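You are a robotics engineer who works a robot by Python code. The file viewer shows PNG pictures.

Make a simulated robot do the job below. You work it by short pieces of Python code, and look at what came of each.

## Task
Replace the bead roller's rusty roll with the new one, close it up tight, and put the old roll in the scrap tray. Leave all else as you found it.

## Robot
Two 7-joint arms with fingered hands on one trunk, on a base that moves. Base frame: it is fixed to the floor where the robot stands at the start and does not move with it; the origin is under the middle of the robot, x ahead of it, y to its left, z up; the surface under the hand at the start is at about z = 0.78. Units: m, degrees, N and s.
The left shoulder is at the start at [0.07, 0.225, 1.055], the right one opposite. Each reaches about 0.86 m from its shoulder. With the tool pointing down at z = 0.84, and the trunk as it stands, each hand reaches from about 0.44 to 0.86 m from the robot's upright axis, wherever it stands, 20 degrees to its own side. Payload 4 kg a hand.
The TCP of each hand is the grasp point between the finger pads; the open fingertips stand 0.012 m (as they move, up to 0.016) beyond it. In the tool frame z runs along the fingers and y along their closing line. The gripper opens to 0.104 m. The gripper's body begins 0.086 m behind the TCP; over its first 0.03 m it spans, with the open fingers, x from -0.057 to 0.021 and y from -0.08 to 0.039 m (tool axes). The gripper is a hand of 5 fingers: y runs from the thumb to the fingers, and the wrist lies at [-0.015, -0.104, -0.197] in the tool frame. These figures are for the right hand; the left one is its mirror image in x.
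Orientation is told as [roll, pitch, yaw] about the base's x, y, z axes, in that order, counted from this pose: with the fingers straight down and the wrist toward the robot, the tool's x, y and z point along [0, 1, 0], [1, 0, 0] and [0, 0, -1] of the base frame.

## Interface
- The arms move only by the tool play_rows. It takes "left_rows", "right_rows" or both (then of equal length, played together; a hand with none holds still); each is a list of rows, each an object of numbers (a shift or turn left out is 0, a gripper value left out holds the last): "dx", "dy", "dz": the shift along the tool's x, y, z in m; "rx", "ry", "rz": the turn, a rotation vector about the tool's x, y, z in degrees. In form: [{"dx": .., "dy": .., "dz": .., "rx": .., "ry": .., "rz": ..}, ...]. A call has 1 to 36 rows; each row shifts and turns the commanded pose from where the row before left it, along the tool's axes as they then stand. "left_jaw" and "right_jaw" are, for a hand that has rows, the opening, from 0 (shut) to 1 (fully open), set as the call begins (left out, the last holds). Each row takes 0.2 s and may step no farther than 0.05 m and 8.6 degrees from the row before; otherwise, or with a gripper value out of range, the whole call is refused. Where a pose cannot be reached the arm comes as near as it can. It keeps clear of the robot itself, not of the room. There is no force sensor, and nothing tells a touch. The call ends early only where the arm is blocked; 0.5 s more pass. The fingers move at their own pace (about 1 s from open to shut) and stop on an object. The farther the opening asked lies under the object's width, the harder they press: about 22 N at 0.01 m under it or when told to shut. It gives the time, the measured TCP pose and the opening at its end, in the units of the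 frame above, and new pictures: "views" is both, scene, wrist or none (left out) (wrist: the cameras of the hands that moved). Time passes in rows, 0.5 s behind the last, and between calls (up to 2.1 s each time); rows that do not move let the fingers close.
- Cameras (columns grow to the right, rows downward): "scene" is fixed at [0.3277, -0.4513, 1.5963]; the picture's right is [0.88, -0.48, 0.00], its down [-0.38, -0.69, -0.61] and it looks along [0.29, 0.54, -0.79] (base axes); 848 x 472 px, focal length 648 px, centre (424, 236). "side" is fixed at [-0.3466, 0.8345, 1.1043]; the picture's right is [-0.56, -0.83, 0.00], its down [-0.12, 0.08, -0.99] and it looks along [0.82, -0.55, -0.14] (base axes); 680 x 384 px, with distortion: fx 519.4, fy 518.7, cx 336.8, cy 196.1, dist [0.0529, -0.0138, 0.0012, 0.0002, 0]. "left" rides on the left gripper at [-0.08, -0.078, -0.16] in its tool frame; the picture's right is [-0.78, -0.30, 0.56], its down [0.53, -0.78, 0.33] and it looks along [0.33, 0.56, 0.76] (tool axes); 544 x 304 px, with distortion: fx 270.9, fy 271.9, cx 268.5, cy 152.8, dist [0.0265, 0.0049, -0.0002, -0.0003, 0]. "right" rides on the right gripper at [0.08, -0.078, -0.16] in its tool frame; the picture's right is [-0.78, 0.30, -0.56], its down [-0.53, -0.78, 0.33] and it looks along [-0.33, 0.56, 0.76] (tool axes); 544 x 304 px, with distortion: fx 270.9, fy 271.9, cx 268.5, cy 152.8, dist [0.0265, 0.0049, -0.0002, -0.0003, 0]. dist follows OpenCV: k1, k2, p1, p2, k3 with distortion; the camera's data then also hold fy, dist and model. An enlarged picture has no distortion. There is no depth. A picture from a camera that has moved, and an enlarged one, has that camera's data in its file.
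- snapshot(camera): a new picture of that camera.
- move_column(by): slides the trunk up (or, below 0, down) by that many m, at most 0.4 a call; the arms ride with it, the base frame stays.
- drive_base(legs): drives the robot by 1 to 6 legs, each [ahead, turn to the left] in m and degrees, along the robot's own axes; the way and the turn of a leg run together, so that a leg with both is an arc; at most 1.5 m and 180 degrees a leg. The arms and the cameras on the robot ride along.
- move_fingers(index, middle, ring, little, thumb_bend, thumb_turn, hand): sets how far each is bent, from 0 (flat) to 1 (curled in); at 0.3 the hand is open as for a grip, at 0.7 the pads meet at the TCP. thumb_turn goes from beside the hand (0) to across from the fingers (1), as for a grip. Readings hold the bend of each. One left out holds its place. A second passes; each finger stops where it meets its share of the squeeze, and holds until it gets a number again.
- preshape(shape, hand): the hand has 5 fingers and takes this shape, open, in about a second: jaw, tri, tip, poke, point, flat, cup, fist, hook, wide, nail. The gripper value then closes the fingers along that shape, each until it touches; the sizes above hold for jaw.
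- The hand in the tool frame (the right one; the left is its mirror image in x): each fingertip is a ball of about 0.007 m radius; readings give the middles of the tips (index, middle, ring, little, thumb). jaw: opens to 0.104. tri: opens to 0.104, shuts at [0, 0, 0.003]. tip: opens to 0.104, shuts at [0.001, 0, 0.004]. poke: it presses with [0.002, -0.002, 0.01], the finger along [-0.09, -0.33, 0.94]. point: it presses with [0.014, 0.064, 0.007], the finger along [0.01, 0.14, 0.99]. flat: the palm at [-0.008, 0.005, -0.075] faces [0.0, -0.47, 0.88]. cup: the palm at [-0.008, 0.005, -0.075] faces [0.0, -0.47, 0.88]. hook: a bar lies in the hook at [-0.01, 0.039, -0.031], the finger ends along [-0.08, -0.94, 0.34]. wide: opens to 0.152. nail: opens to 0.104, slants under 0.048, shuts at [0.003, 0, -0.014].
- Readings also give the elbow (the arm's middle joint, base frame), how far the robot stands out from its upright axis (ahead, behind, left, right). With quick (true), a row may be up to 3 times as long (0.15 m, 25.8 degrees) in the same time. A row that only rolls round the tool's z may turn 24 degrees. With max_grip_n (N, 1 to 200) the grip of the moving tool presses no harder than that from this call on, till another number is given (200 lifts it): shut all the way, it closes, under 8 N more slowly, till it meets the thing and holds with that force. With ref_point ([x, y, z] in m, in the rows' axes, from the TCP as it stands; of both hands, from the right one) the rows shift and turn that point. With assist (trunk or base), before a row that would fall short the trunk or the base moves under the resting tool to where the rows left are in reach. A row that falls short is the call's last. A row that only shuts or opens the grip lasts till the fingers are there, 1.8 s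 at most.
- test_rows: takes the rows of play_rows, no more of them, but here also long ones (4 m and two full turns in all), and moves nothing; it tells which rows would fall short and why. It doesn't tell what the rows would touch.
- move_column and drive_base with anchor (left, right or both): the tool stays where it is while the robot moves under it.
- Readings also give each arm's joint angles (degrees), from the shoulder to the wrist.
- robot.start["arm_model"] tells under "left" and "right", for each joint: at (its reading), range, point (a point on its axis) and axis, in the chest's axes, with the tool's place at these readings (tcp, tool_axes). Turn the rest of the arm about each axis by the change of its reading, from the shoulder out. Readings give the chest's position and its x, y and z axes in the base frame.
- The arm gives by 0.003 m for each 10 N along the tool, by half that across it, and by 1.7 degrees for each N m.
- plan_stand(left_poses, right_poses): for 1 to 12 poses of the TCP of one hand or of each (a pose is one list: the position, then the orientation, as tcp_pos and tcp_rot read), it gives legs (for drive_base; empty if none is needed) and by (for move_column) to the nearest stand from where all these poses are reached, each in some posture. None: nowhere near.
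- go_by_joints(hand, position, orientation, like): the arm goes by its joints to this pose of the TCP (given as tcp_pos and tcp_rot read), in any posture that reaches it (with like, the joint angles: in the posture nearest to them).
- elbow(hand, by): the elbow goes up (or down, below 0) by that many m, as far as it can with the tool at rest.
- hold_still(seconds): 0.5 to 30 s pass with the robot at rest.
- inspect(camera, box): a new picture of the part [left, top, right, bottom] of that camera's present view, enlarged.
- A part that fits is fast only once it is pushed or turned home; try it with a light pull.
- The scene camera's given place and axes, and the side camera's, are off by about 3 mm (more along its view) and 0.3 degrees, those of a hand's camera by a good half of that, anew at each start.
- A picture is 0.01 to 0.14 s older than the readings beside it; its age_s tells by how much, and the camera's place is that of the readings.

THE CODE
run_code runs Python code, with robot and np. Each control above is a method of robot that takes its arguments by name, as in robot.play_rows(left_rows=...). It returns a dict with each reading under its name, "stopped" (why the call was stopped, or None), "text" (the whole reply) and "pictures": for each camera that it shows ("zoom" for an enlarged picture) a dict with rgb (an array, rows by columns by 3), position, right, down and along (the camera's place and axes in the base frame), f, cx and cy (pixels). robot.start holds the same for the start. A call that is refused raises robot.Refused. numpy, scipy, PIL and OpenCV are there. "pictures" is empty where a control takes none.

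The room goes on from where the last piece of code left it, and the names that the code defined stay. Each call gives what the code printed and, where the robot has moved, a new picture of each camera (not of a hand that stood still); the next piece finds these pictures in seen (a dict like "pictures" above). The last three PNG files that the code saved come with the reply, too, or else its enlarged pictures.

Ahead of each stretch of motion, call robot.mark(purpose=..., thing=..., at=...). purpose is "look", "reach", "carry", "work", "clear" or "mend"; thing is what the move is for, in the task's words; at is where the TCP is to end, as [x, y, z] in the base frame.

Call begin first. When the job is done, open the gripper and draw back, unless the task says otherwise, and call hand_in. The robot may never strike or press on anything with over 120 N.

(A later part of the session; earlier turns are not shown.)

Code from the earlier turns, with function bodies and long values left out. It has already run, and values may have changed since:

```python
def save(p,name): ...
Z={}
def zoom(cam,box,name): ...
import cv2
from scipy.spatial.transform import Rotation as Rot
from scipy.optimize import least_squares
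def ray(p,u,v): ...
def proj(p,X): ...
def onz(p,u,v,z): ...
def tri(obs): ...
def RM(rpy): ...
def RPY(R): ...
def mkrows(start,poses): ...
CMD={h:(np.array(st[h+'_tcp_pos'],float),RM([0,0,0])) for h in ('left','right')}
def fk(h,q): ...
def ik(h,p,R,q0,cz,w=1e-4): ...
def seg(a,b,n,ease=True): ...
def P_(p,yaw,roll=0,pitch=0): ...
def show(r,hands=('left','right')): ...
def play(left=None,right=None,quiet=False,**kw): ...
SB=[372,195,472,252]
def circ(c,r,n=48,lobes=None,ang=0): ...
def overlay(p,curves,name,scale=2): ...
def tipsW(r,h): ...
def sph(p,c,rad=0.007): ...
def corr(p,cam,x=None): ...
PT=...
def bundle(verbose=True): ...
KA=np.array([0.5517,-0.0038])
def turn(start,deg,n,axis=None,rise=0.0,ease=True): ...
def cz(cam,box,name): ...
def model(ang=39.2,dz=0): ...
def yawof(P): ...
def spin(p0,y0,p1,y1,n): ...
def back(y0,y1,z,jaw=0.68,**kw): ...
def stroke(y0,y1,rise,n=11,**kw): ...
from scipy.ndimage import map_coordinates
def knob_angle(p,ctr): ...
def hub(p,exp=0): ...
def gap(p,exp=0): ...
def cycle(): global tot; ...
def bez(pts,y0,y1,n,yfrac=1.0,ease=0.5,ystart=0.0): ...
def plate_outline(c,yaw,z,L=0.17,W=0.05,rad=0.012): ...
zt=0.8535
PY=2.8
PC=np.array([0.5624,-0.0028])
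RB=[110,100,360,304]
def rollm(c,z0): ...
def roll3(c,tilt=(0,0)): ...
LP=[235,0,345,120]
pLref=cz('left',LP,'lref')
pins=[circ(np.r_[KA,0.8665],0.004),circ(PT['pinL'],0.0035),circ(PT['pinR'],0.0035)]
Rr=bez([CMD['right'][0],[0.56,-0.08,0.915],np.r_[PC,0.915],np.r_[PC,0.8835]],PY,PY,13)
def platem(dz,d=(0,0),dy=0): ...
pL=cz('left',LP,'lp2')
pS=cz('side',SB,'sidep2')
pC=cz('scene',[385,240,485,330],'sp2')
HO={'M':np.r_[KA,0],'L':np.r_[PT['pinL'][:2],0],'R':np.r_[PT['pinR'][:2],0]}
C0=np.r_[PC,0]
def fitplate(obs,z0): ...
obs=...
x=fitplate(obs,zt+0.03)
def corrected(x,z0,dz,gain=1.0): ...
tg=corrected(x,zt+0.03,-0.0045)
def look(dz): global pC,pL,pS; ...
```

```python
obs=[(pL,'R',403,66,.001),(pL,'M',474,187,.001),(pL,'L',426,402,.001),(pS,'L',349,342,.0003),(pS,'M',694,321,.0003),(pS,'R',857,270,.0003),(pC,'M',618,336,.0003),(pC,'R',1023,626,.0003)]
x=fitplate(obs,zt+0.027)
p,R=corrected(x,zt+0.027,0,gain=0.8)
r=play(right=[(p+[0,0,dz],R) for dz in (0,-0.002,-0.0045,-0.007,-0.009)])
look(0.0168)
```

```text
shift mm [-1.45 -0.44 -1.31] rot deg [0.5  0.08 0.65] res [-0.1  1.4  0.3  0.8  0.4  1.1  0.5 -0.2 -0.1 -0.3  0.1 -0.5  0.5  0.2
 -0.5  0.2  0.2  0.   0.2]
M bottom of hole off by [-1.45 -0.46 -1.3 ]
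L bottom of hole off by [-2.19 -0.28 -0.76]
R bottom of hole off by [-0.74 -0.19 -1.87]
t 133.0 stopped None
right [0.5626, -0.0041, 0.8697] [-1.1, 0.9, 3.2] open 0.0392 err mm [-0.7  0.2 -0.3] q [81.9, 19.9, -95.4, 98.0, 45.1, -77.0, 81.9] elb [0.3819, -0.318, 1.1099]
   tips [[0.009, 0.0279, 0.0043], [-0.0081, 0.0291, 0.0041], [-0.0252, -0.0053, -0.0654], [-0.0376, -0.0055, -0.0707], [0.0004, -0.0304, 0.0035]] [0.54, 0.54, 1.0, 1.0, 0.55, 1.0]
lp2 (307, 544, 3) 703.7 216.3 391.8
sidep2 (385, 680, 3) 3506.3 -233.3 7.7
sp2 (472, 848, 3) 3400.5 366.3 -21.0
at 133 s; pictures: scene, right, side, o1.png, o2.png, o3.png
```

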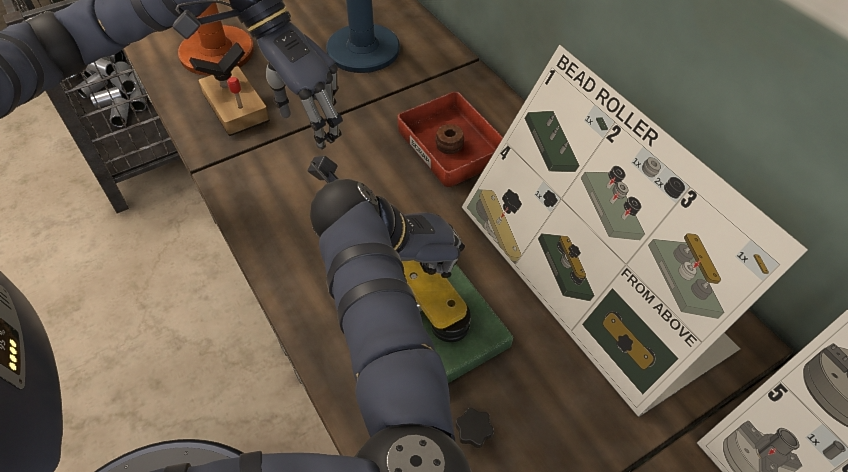

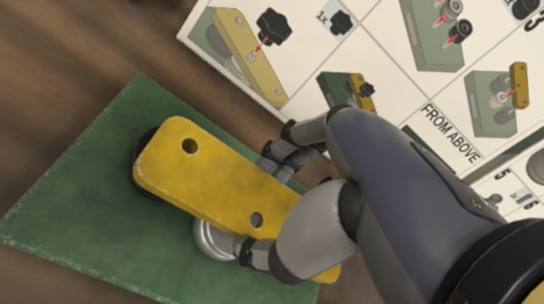

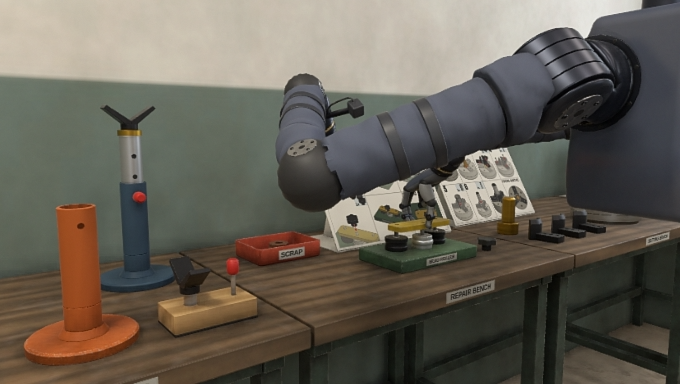

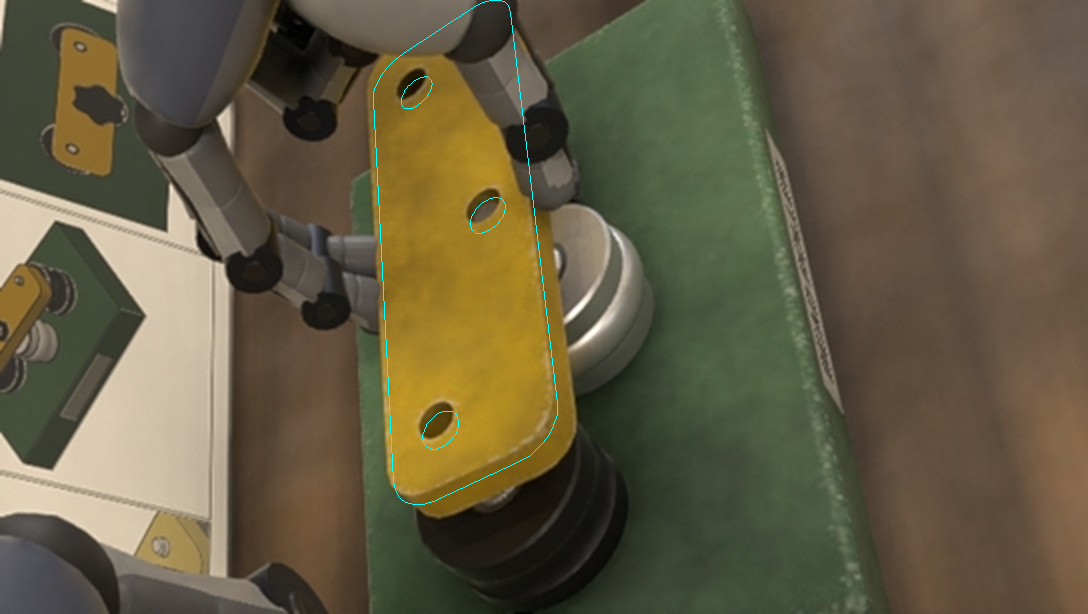

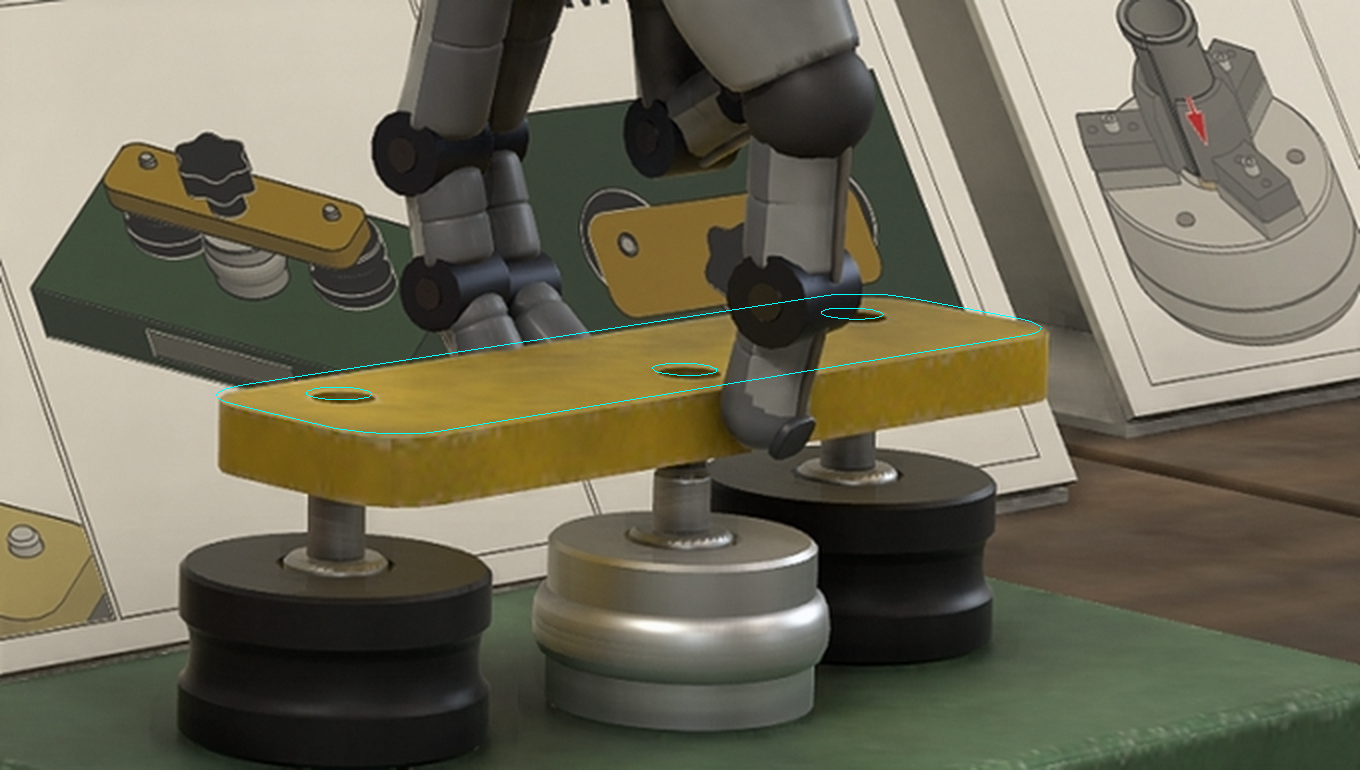

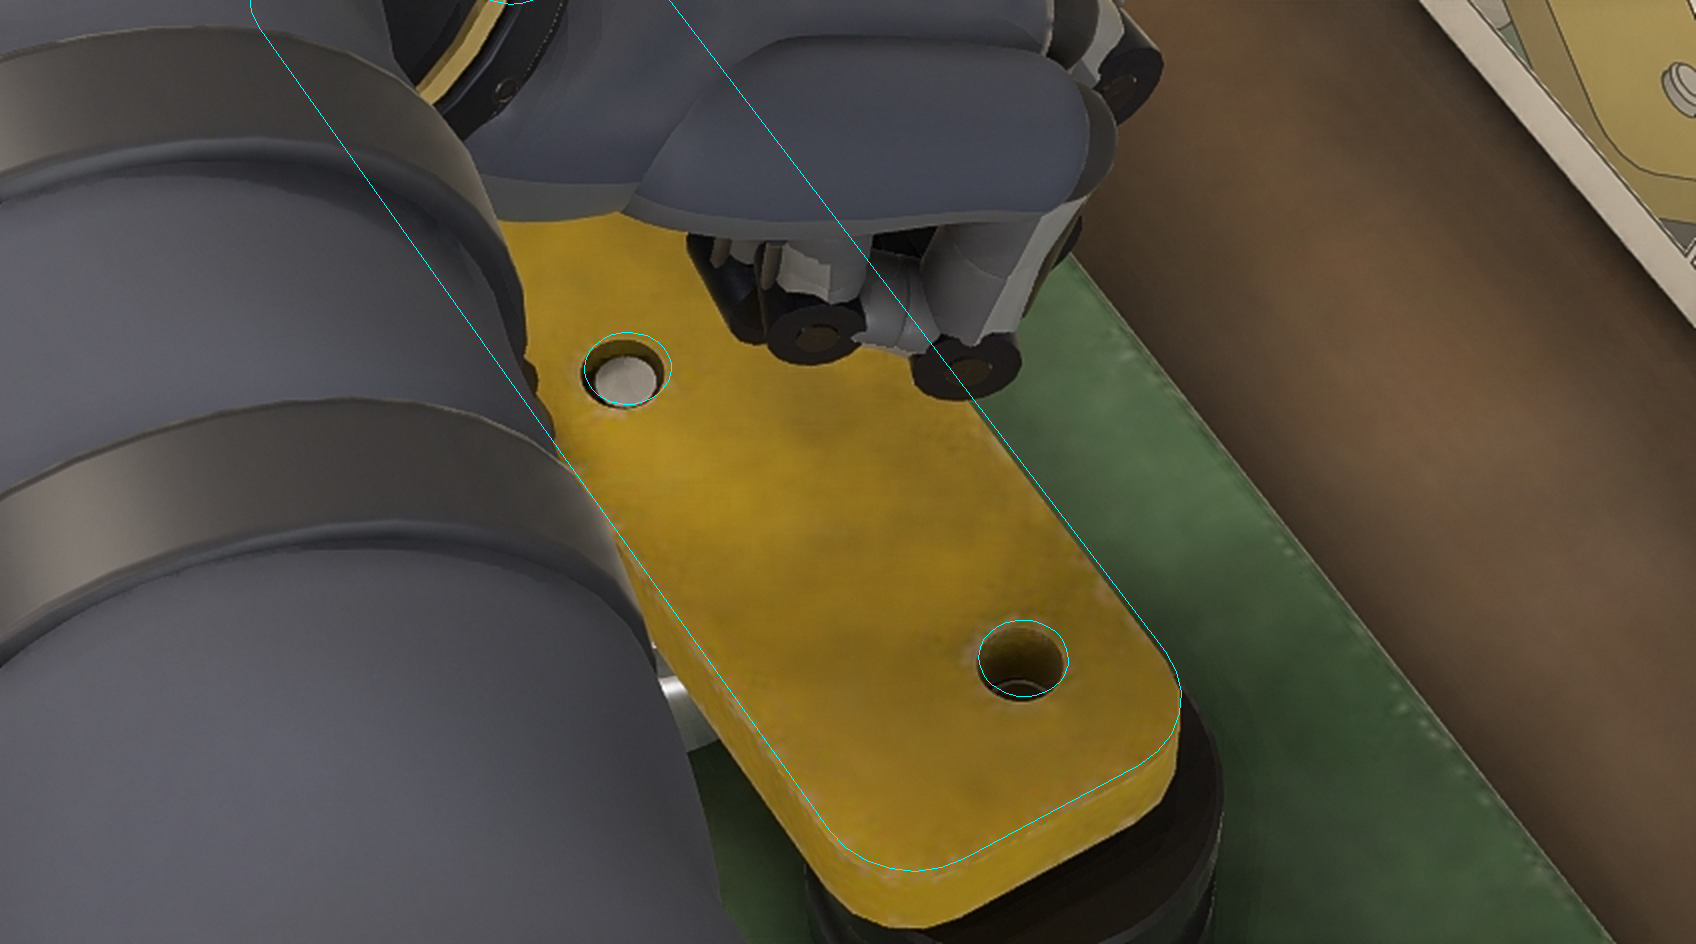

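```python
p,R=CMD['right']
r=play(right=[(p+[0.0003,0.0003,dz],R) for dz in (-0.0015,-0.0035,-0.006,-0.0095,-0.013,-0.0155,-0.0168)])
look(0.0)
```

```text
t 134.7 stopped None
right [0.563, -0.0033, 0.854] [-1.1, 0.9, 3.2] open 0.0392 err mm [-0.6  0.7  0.8] q [80.2, 19.5, -96.1, 97.1, 43.2, -76.0, 82.4] elb [0.3818, -0.3135, 1.0985]
   tips [[0.009, 0.0279, 0.0043], [-0.0094, 0.0281, 0.0042], [-0.0252, -0.0053, -0.0654], [-0.0376, -0.0055, -0.0707], [0.0, -0.0305, 0.0029]] [0.54, 0.54, 1.0, 1.0, 0.55, 1.0]
lp2 (307, 544, 3) 703.7 216.3 391.8
sidep2 (385, 680, 3) 3506.3 -233.3 7.7
sp2 (472, 848, 3) 3400.5 366.3 -21.0
at 135 s; pictures: scene, right, side, o1.png, o2.png, o3.png
```

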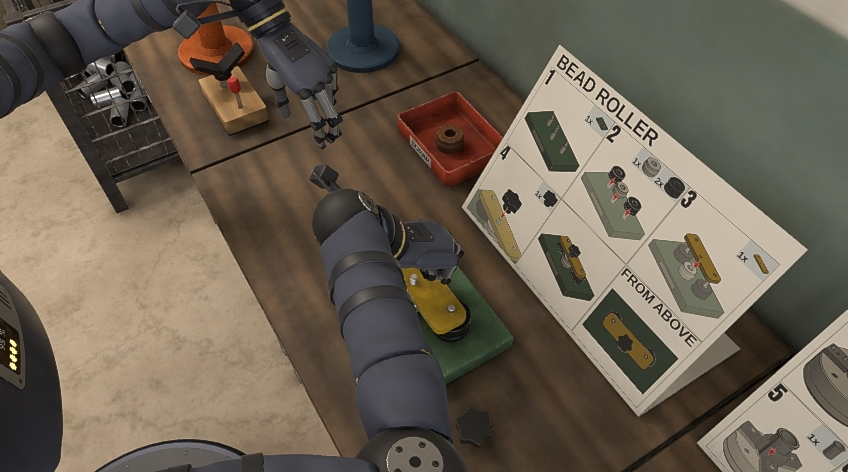

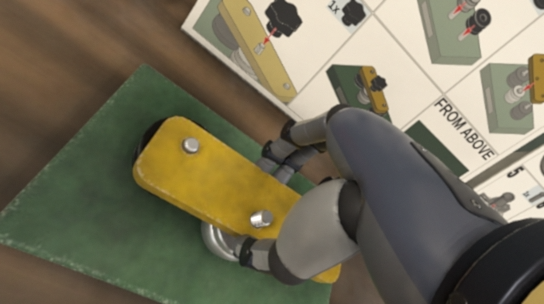

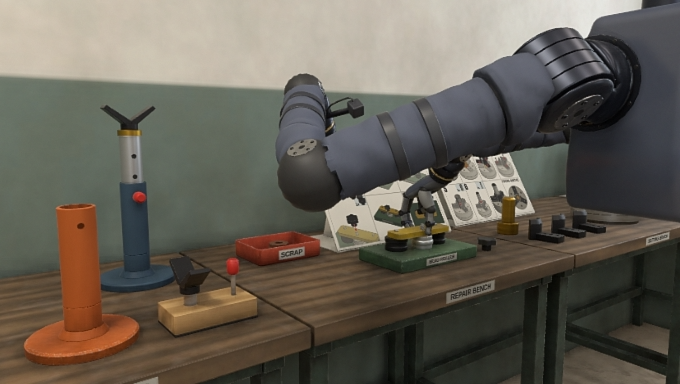

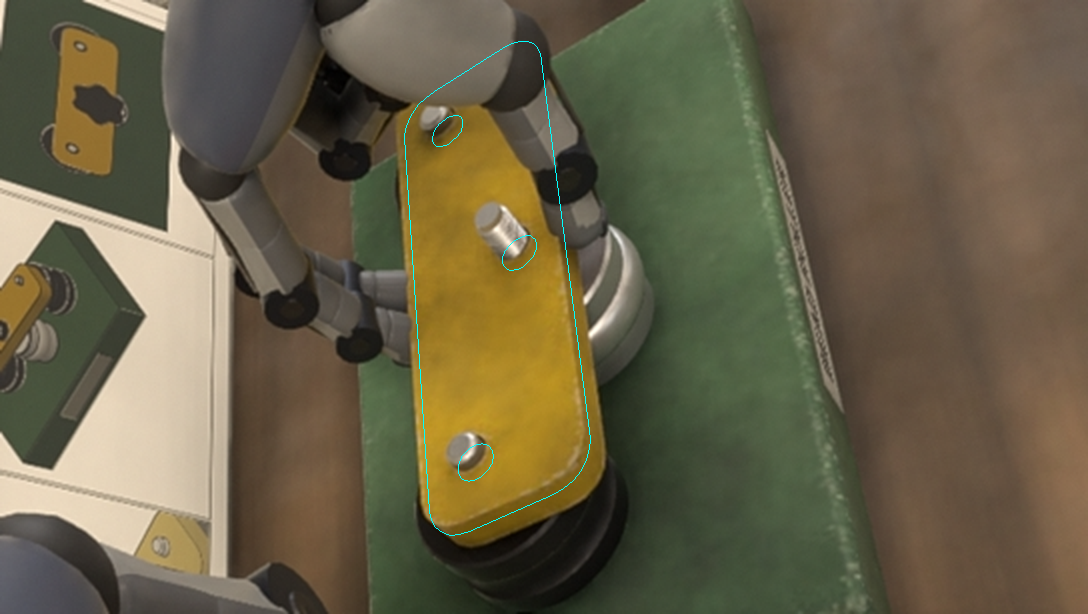

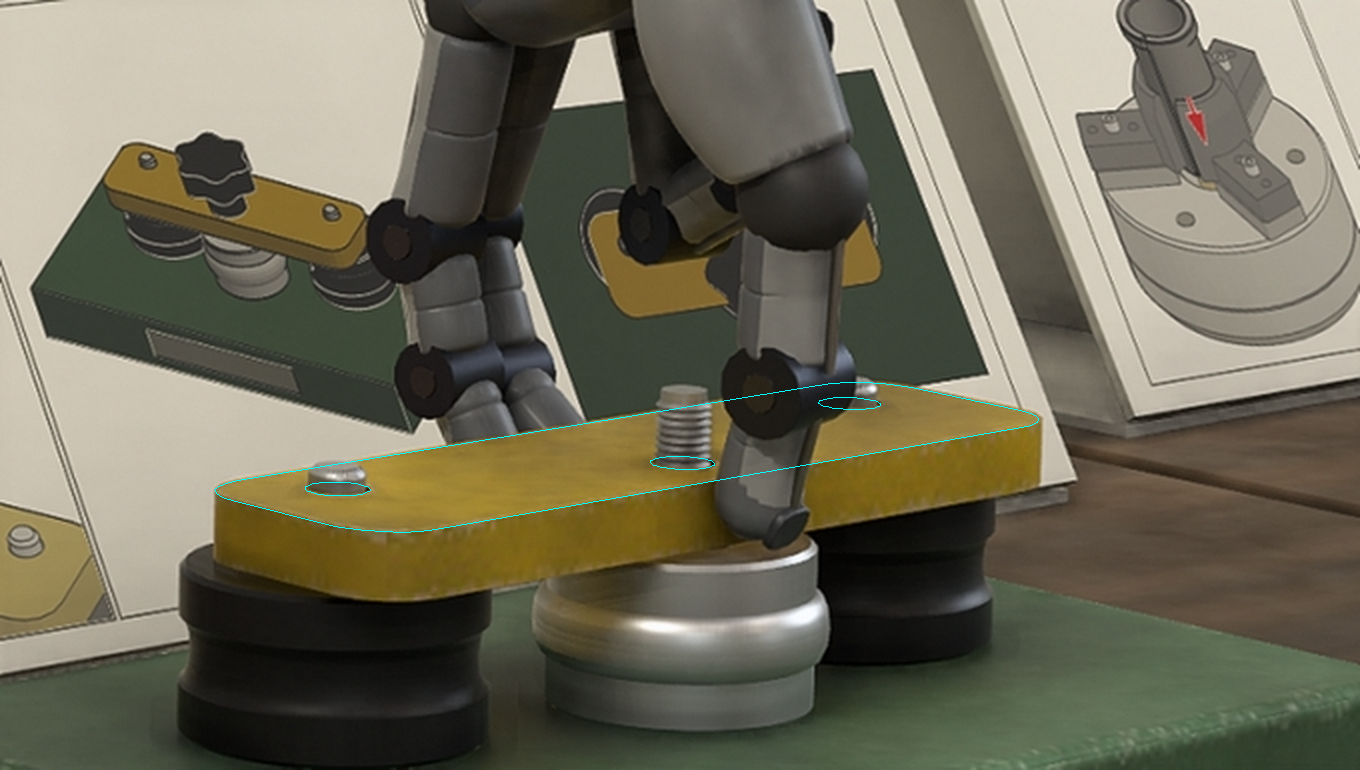

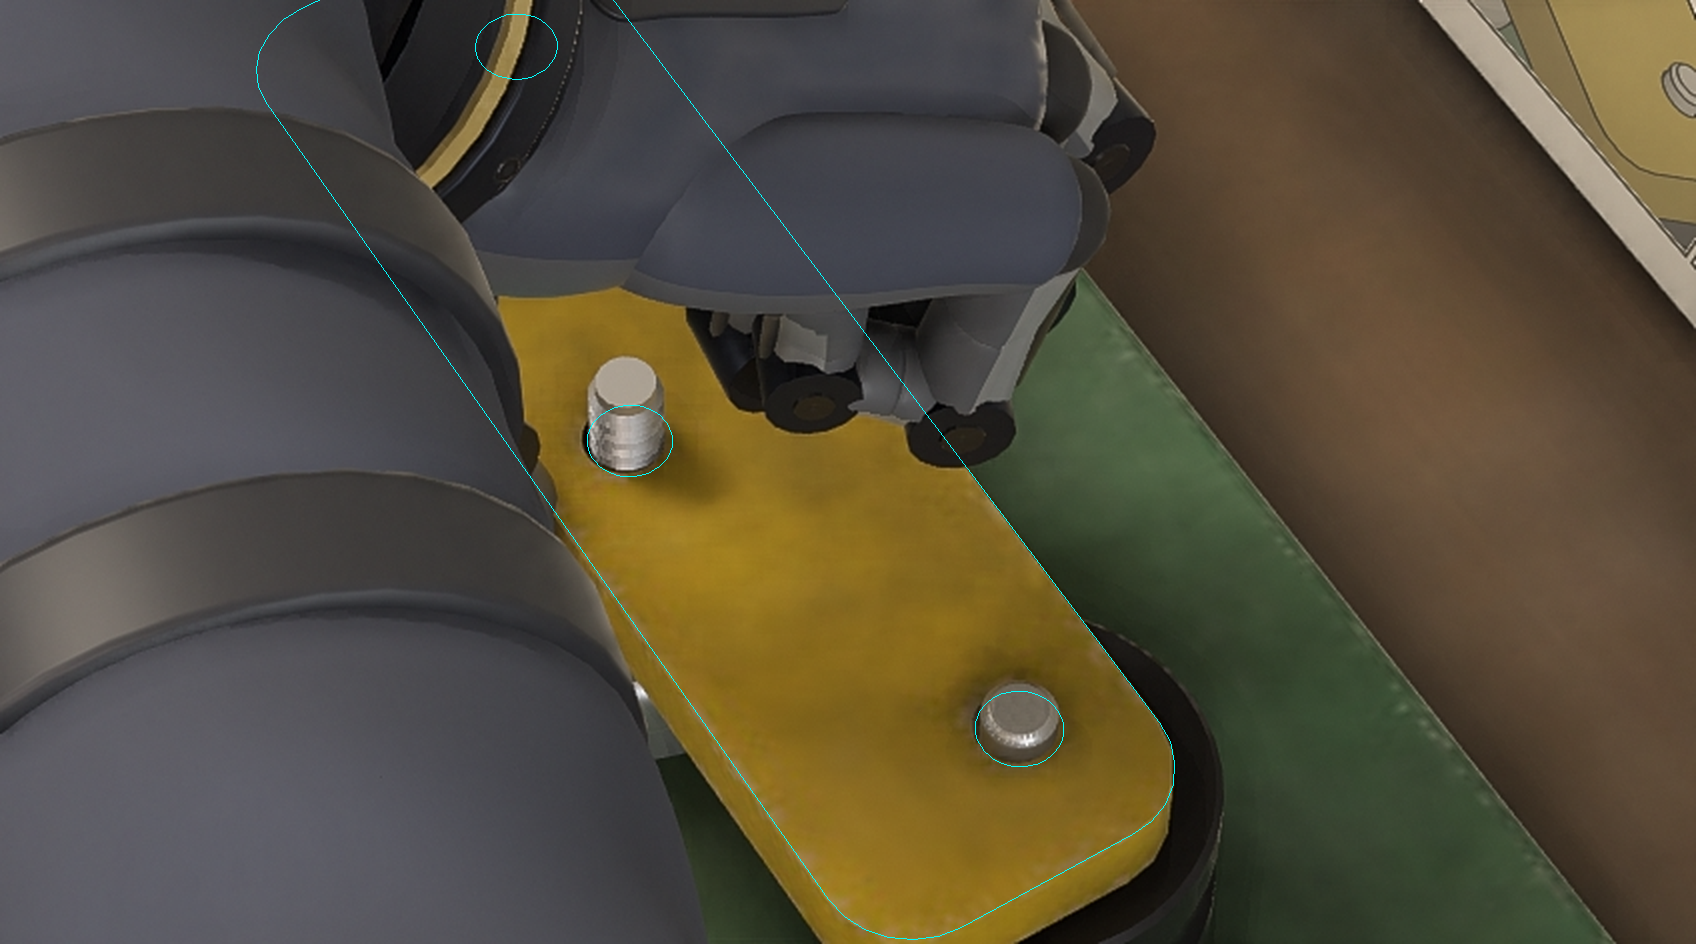

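```python
pC=cz('scene',[440,400,510,455],'sk');pS=cz('side',[456,225,516,259],'sidek')
def knob_score(p,ctr,a):
    im=cv2.GaussianBlur(p['rgb'].astype(np.float32),(0,0),1.0); y=im[...,0]+im[...,1]; s=0
    for dz in (0,-0.013):
        i=proj(p,circ(ctr+[0,0,dz],0.0238,120,0.0045,a));o=proj(p,circ(ctr+[0,0,dz],0.0258,120,0.0045,a))
        yi=map_coordinates(y,i.T[::-1],order=1);yo=map_coordinates(y,o.T[::-1],order=1)
        s+=np.clip((yo-yi)/(yo+yi+20),0,0.3).sum()
    return s
k0=np.array([0.5295,-0.2062,0.81]); a=knob_angle(pC,k0); print(a)
best=max(((knob_score(pC,k0+[dx,dy,0],aa),dx,dy,aa) for dx in np.arange(-.003,.0031,.00075) for dy in np.arange(-.003,.0031,.00075) for aa in range(a-4,a+5,2)));print(best)
k1=k0+[best[1],best[2],0];a=best[3];print(k1,a)
km=lambda k,a:[circ(k,0.0245,96,0.004,a),circ(k-[0,0,0.03],0.012)]
overlay(pC,km(k1,a),'o1');overlay(pS,km(k1,a),'o2')
```

```text
sk (472, 848, 3) 5564.5 -13.7 -1407.4
sidek (385, 680, 3) 5880.6 -1339.8 -324.7
23
(np.float32(14.053311), np.float64(0.0014999999999999987), np.float64(0.0014999999999999987), 21)
[ 0.531  -0.2047  0.81  ] 21
at 135 s; pictures: sidek.png, o1.png, o2.png
```

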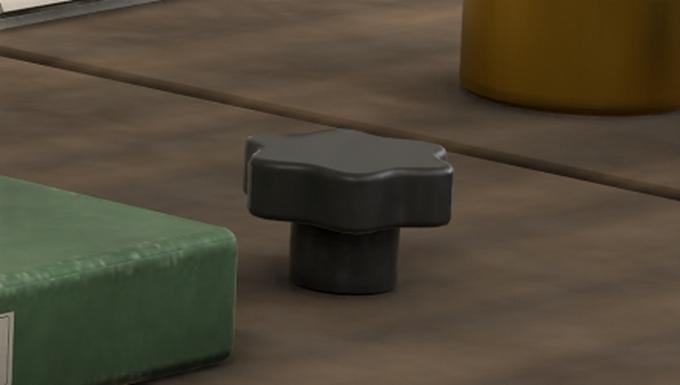

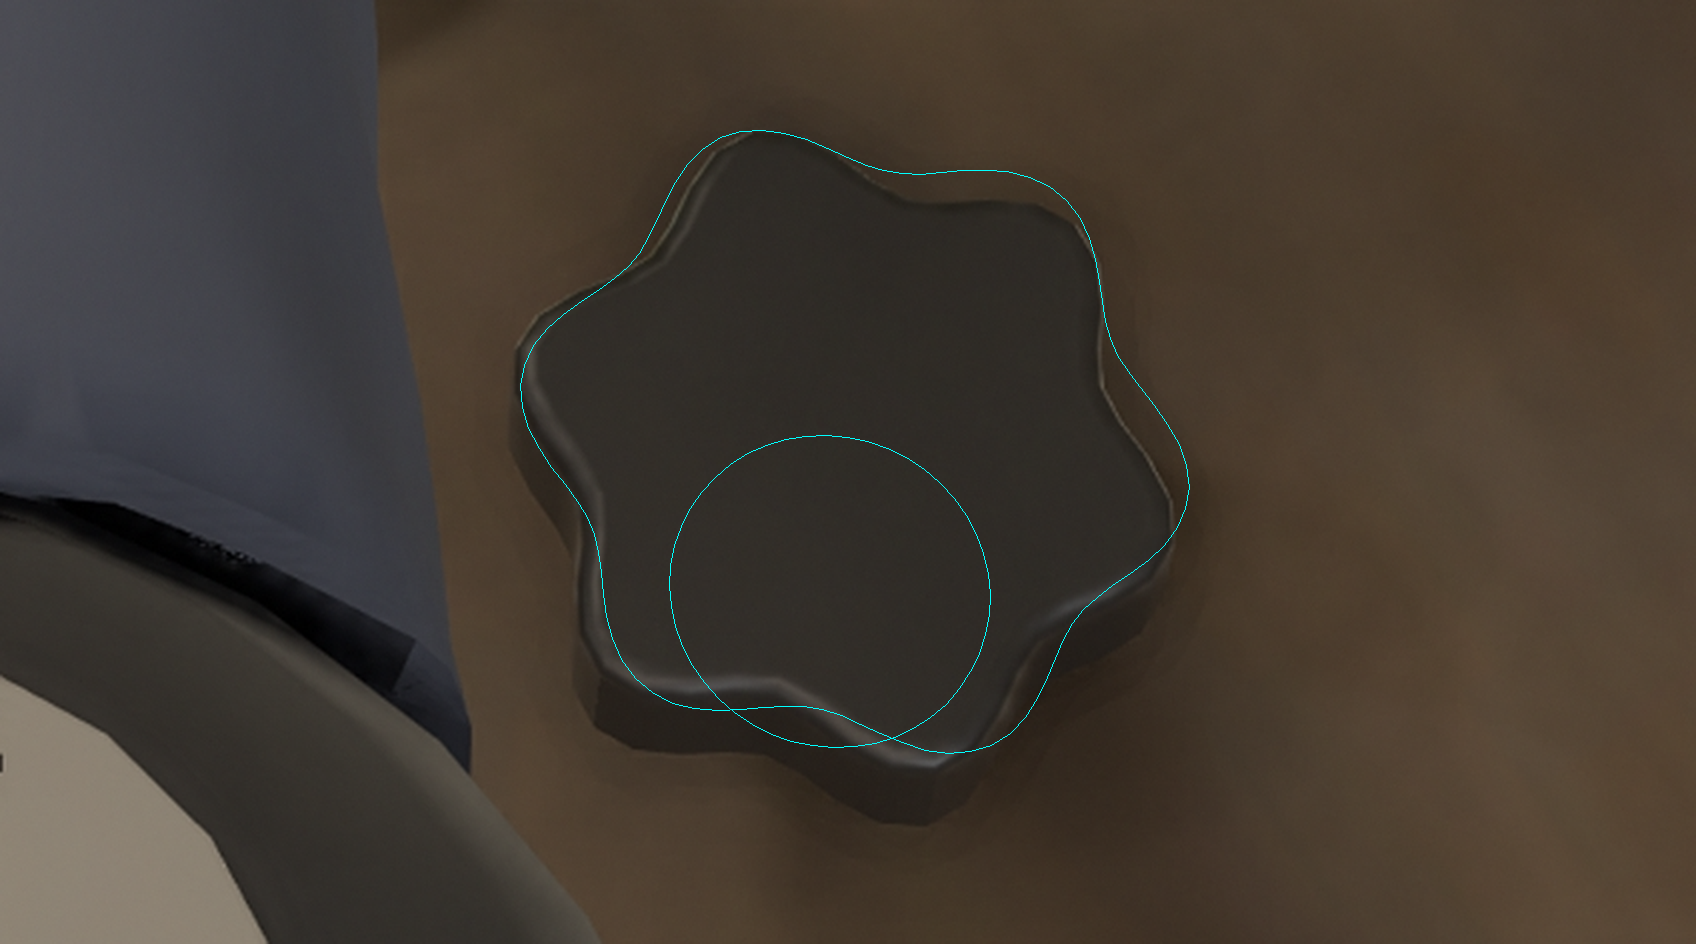

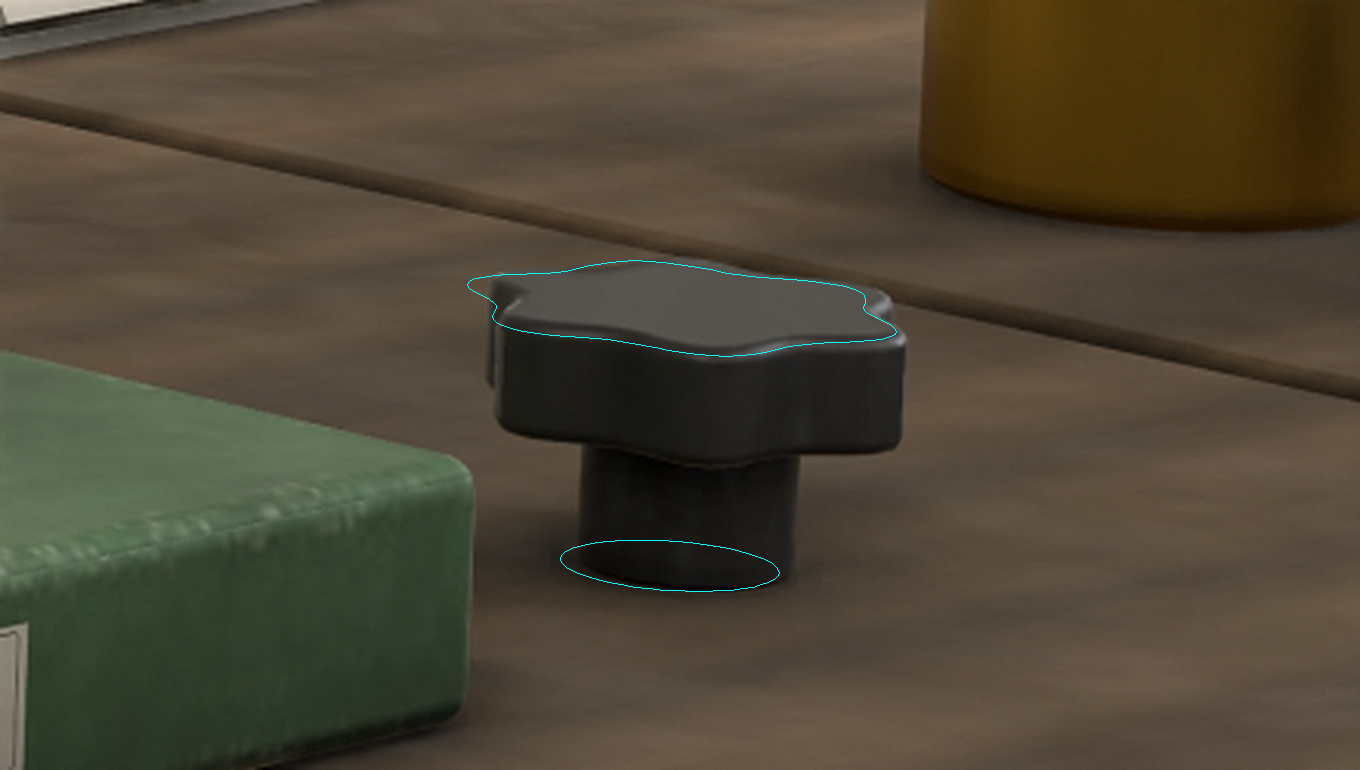

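```python
k1=onz(pC,422,221,0.81);print(k1)
robot.mark(purpose='clear',thing='top plate on its pins',at=[0.563,-0.003,0.885])
p0,R=CMD['right']
r=play(right=[CMD['right']]+[(p0+[0,0,0.008],R),P_(p0+[0,0,0.02],PY),P_(p0+[0,0,0.034],PY)],right_jaw=0.68,quiet=True)
KP=np.array([0.5297,-0.2055])
robot.mark(purpose='reach',thing='star knob on the bench',at=[0.5297,-0.2055,0.804])
Rr=bez([CMD['right'][0],[0.56,-0.02,0.92],[0.535,-0.19,0.92],np.r_[KP,0.89],np.r_[KP,0.83]],PY,48,10,0.85,ease=0.4)
Rr+=seg(Rr[-1],P_(np.r_[KP,0.804],48),3)
print(np.array([q for q,_ in Rr]))
r=play(right=Rr)
T=tipsW(r,'right');print(T)
p=cz('right',[200,130,330,290],'rk0'); overlay(p,km(np.r_[KP,0.81],15),'o1')
pS=cz('side',[456,225,516,259],'sidek1')
```

```text
[ 0.5302 -0.2048  0.81  ]
[[ 0.5611 -0.0176  0.898 ]
 [ 0.5577 -0.0389  0.9046]
 [ 0.5536 -0.065   0.9083]
 [ 0.5489 -0.0942  0.9094]
 [ 0.544  -0.1249  0.9074]
 [ 0.539  -0.1549  0.9013]
 [ 0.5344 -0.1814  0.8891]
 [ 0.5312 -0.1987  0.8695]
 [ 0.5299 -0.2047  0.8478]
 [ 0.5297 -0.2055  0.83  ]
 [ 0.5297 -0.2055  0.8224]
 [ 0.5297 -0.2055  0.8116]
 [ 0.5297 -0.2055  0.804 ]]
t 140.4 stopped None
right [0.5301, -0.2064, 0.8007] [0.1, -0.1, 48.0] open 0.0716 err mm [ 0.4 -0.9 -3.3] q [75.4, 57.6, -99.5, 101.5, 78.9, -33.2, -2.3] elb [0.2557, -0.4937, 1.107]
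   tips [[0.0082, 0.042, 0.0036], [-0.0083, 0.0419, 0.0038], [-0.025, -0.0074, -0.0546], [-0.0364, -0.008, -0.0624], [0.0001, -0.0431, 0.0025]] [0.43, 0.43, 0.95, 0.96, 0.42, 0.99]
[[ 0.5521 -0.1697  0.7972]
 [ 0.5643 -0.1808  0.797 ]
 [ 0.5437 -0.2288  0.8552]
 [ 0.5518 -0.2369  0.863 ]
 [ 0.5012 -0.2384  0.7981]]
rk0 (307, 544, 3) 525.1 278.7 43.9
sidek1 (385, 680, 3) 5880.6 -1339.8 -324.7
at 140 s; pictures: scene, right, side, rk0.png, o1.png, sidek1.png
```

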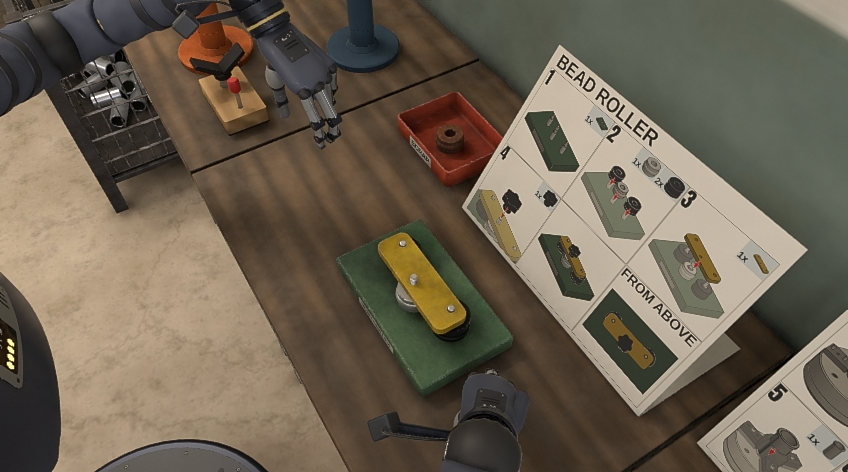

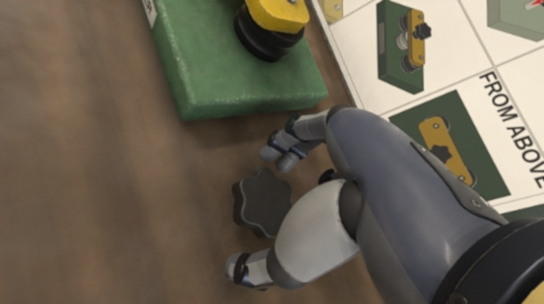

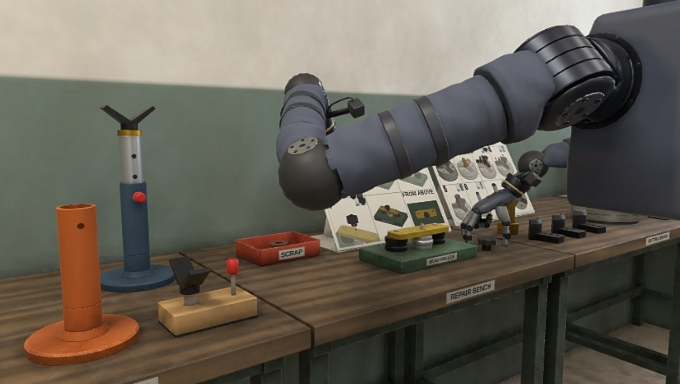

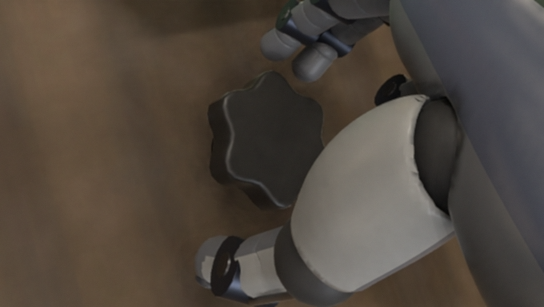

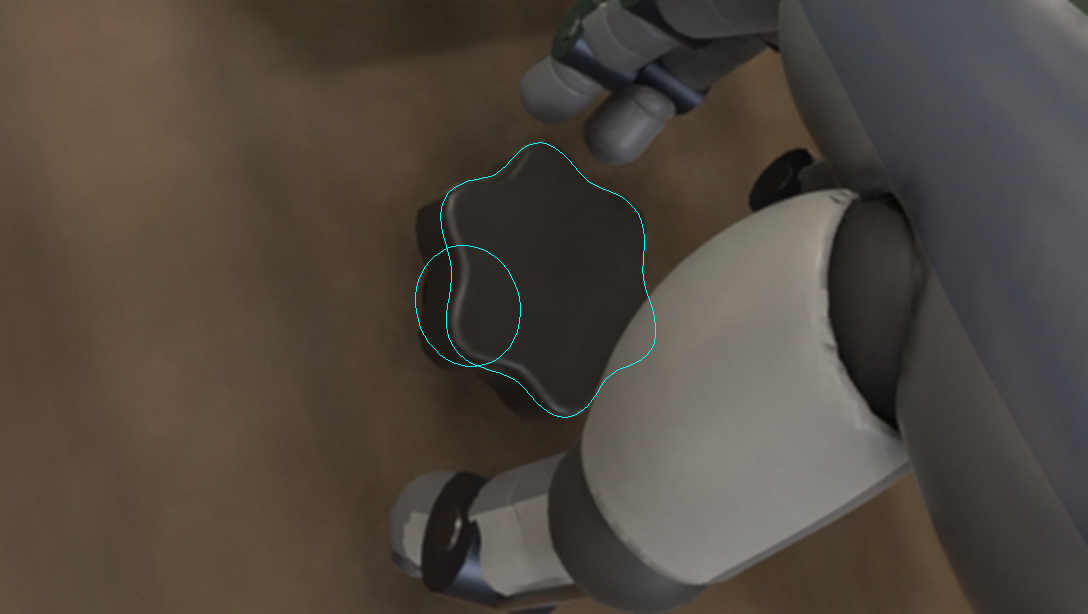

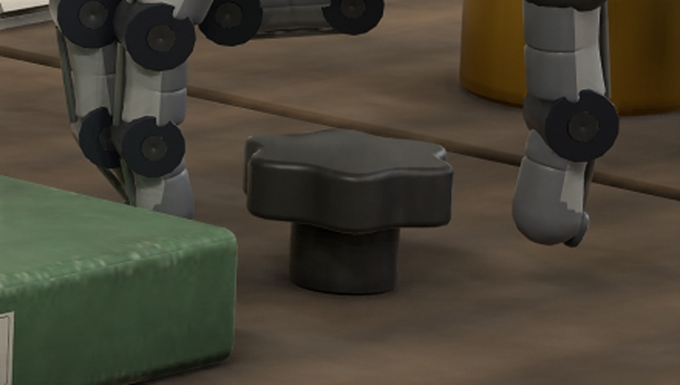

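```python
q=CMD['right'][0]+[0.0003,0.001,0.0035]
r=play(right=[P_(q,48)]*6,right_jaw=0.0)
p=cz('right',[200,130,330,290],'rk1')
robot.mark(purpose='carry',thing='star knob, onto the stud',at=[0.5517,-0.0038,0.885])
Rr=bez([q,np.r_[KP,0.90],[0.535,-0.15,0.925],np.r_[KA,0.925],np.r_[KA,0.898]],48,157,16,0.97,ystart=0.04)
print(np.array([q for q,_ in Rr]))
t=robot.test_rows(right_rows=mkrows(CMD['right'],Rr))['text'];print(t)
if 'every row' in t:
    r=play(right=Rr)
    pS=cz('side',[392,198,452,232],'sidek2');pL=cz('left',[245,0,325,70],'lk2');pR=cz('right',[170,130,330,290],'rk2')
    stud=[circ(np.r_[KA,0.8665],0.004)]
    kk=np.r_[KA,0.9035]
    overlay(pS,km(kk,124)+stud,'o1');overlay(pL,km(kk,124)+stud,'o2');overlay(pR,km(kk,124)+stud+pins,'o3')
```

```text
t 142.0 stopped None
right [0.529, -0.2053, 0.8043] [0.1, -0.1, 48.0] open 0.0409 err mm [-1.  -0.8 -3.2] q [75.8, 57.7, -99.3, 101.9, 78.7, -33.8, -1.7] elb [0.2556, -0.4926, 1.1074]
   tips [[0.0091, 0.0249, 0.004], [-0.0087, 0.0251, 0.0038], [-0.025, -0.0074, -0.0546], [-0.0364, -0.008, -0.0624], [0.0002, -0.0325, 0.0028]] [0.56, 0.56, 0.95, 0.96, 0.52, 1.0]
rk1 (307, 544, 3) 525.1 278.7 43.9
[[ 0.53   -0.2044  0.8173]
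 [ 0.5301 -0.2033  0.8295]
 [ 0.5303 -0.2006  0.844 ]
 [ 0.5309 -0.1948  0.8598]
 [ 0.5319 -0.1847  0.8754]
 [ 0.5334 -0.17    0.8891]
 [ 0.5353 -0.1518  0.8996]
 [ 0.5375 -0.1316  0.9071]
 [ 0.5398 -0.1107  0.912 ]
 [ 0.5421 -0.0898  0.9147]
 [ 0.5443 -0.0698  0.9157]
 [ 0.5463 -0.0512  0.9153]
 [ 0.5482 -0.0346  0.9136]
 [ 0.5498 -0.0203  0.9105]
 [ 0.5511 -0.0091  0.9057]
 [ 0.5517 -0.0038  0.898 ]]
every row is in reach
right fingertips at the last pose, as now bent (base frame): [[0.525, -0.002, 0.893], [0.532, 0.014, 0.893], [0.567, 0.017, 0.953], [0.572, 0.026, 0.959], [0.58, -0.016, 0.894]]
t 145.7 stopped None
right [0.5523, -0.0048, 0.8978] [-0.1, -0.2, 157.0] open 0.0358 err mm [ 0.6 -1.  -0.2] q [83.7, 0.4, -89.1, 38.4, 118.4, -103.2, -116.3] elb [0.3996, -0.2041, 1.1182]
   tips [[0.0091, 0.0249, 0.004], [-0.0097, 0.024, 0.0037], [-0.0251, -0.0054, -0.066], [-0.0366, -0.0055, -0.0704], [0.0002, -0.0285, 0.0033]] [0.56, 0.57, 1.0, 1.0, 0.55, 1.0]
sidek2 (385, 680, 3) 5880.6 -622.4 -21.4
lk2 (307, 544, 3) 1211.4 198.3 674.6
rk2 (307, 544, 3) 525.4 307.5 43.9
at 146 s; pictures: scene, right, side, o1.png, o2.png, o3.png
```

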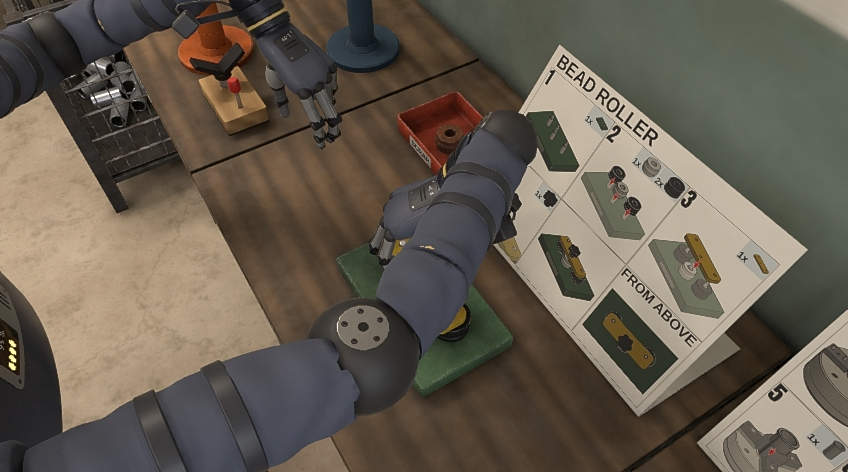

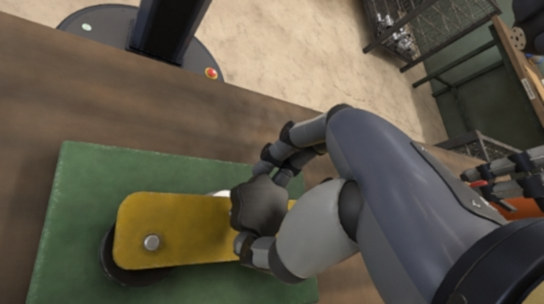

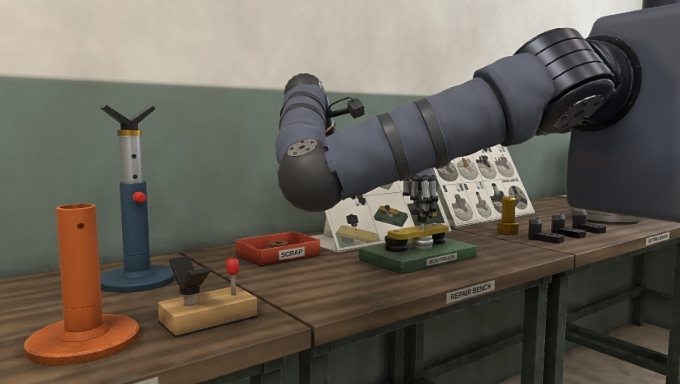

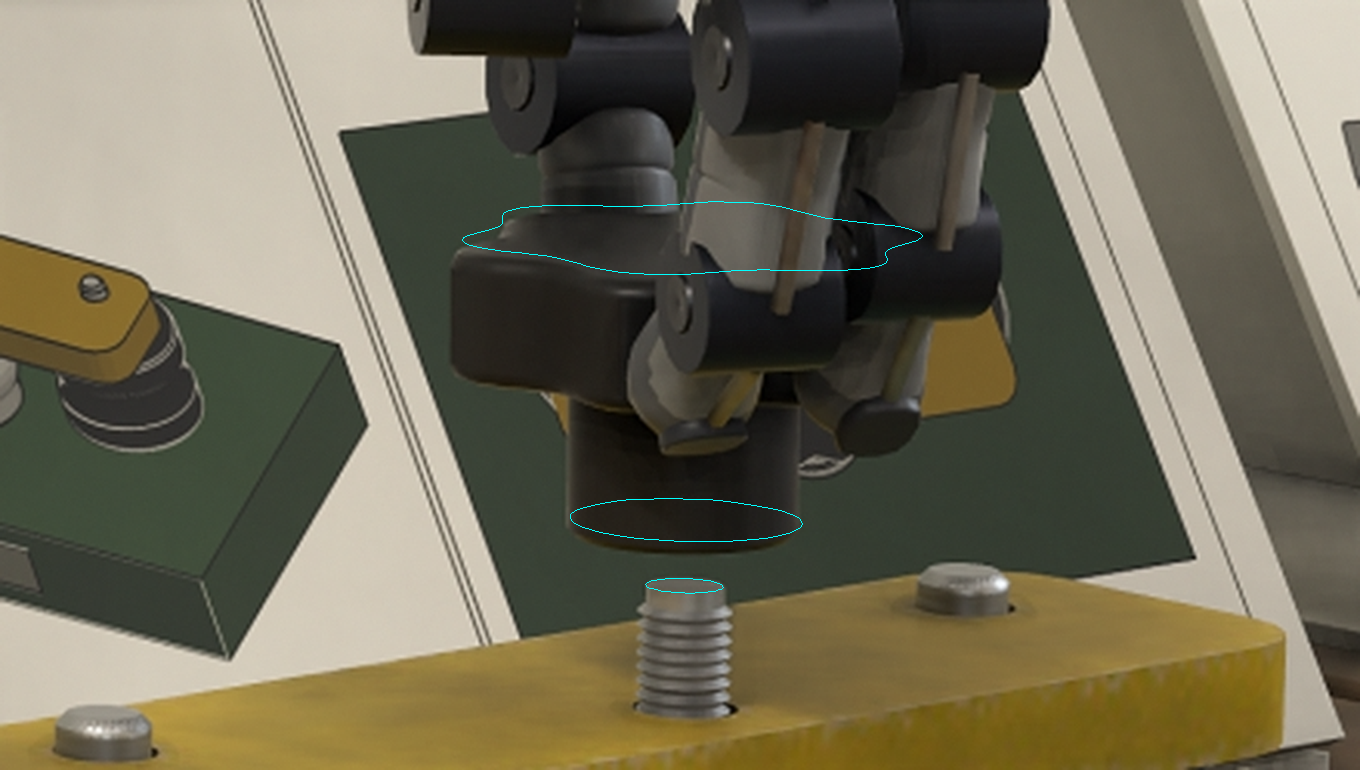

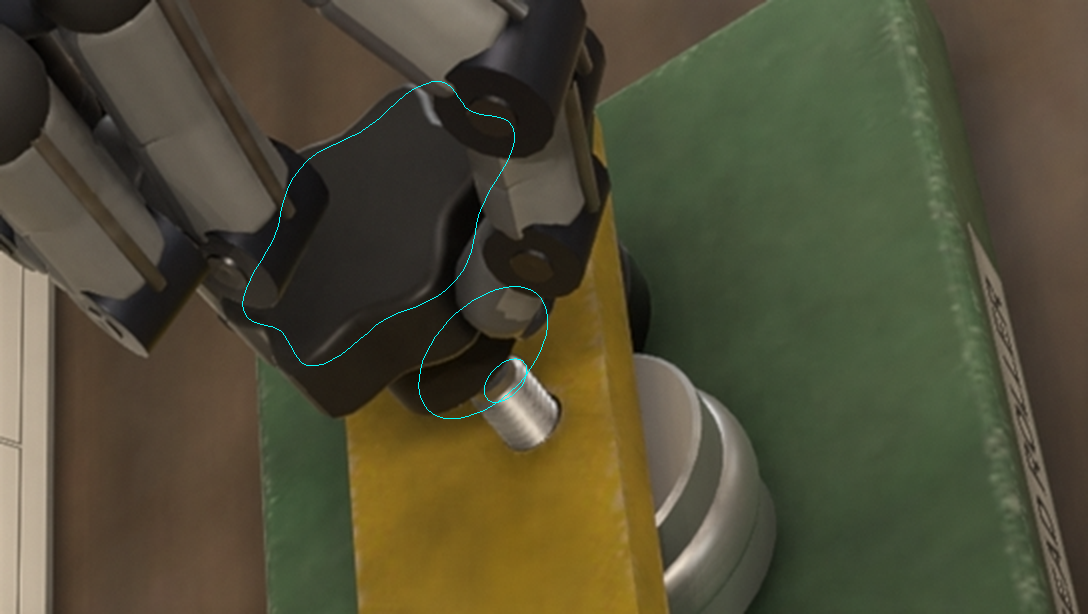

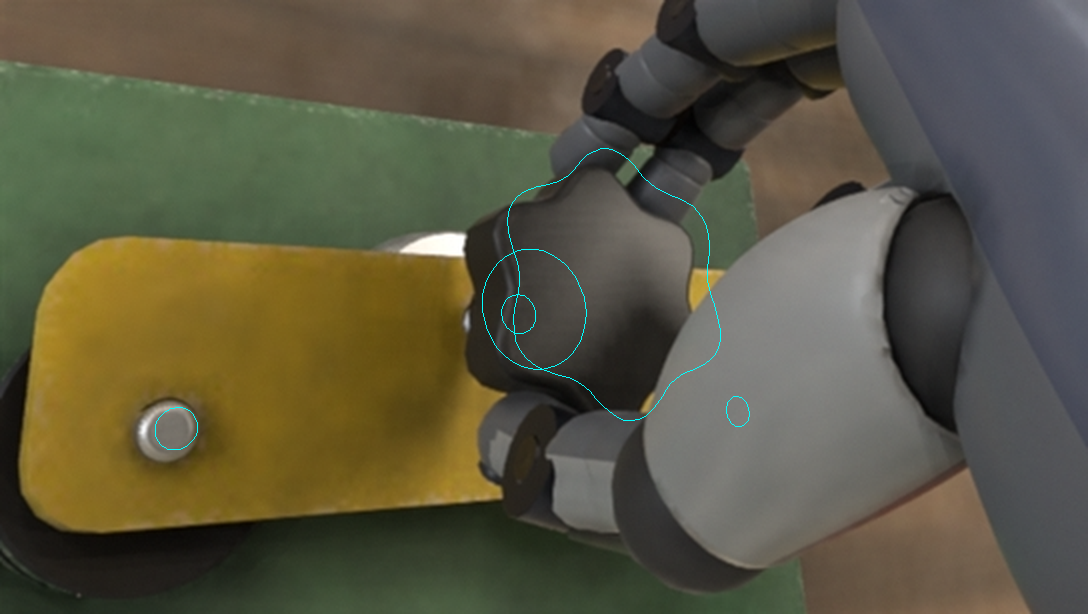

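```python
def shifted(p,du,dv):
    q=dict(p);q['cx']=p['cx']+du/2;q['cy']=p['cy']+dv/2;return q
def km2(k,a): return [circ(k,0.0238,96,0.0045,a),circ(k-[0,0,0.013],0.025,96,0.0045,a),circ(k-[0,0,0.0295],0.012)]
kk=np.r_[KA+[0.002,-0.0013],0.9025]
pL=cz('left',[258,10,318,56],'lk3')
ex=[circ(np.r_[KA,0.8665],0.004),circ(np.r_[KA,0.8535],0.0055)]
im=dict(pL);im['rgb']=(255*(pL['rgb']/255.)**0.6).astype(np.uint8)
overlay(im,[],'o1');overlay(shifted(im,-8,-12),km2(kk,126)+ex,'o2');overlay(shifted(pR,-4,2),km2(kk,126)+pins,'o3')
```

```text
lk3 (307, 544, 3) 1843.8 139.9 960.4
at 146 s; pictures: o1.png, o2.png, o3.png
```

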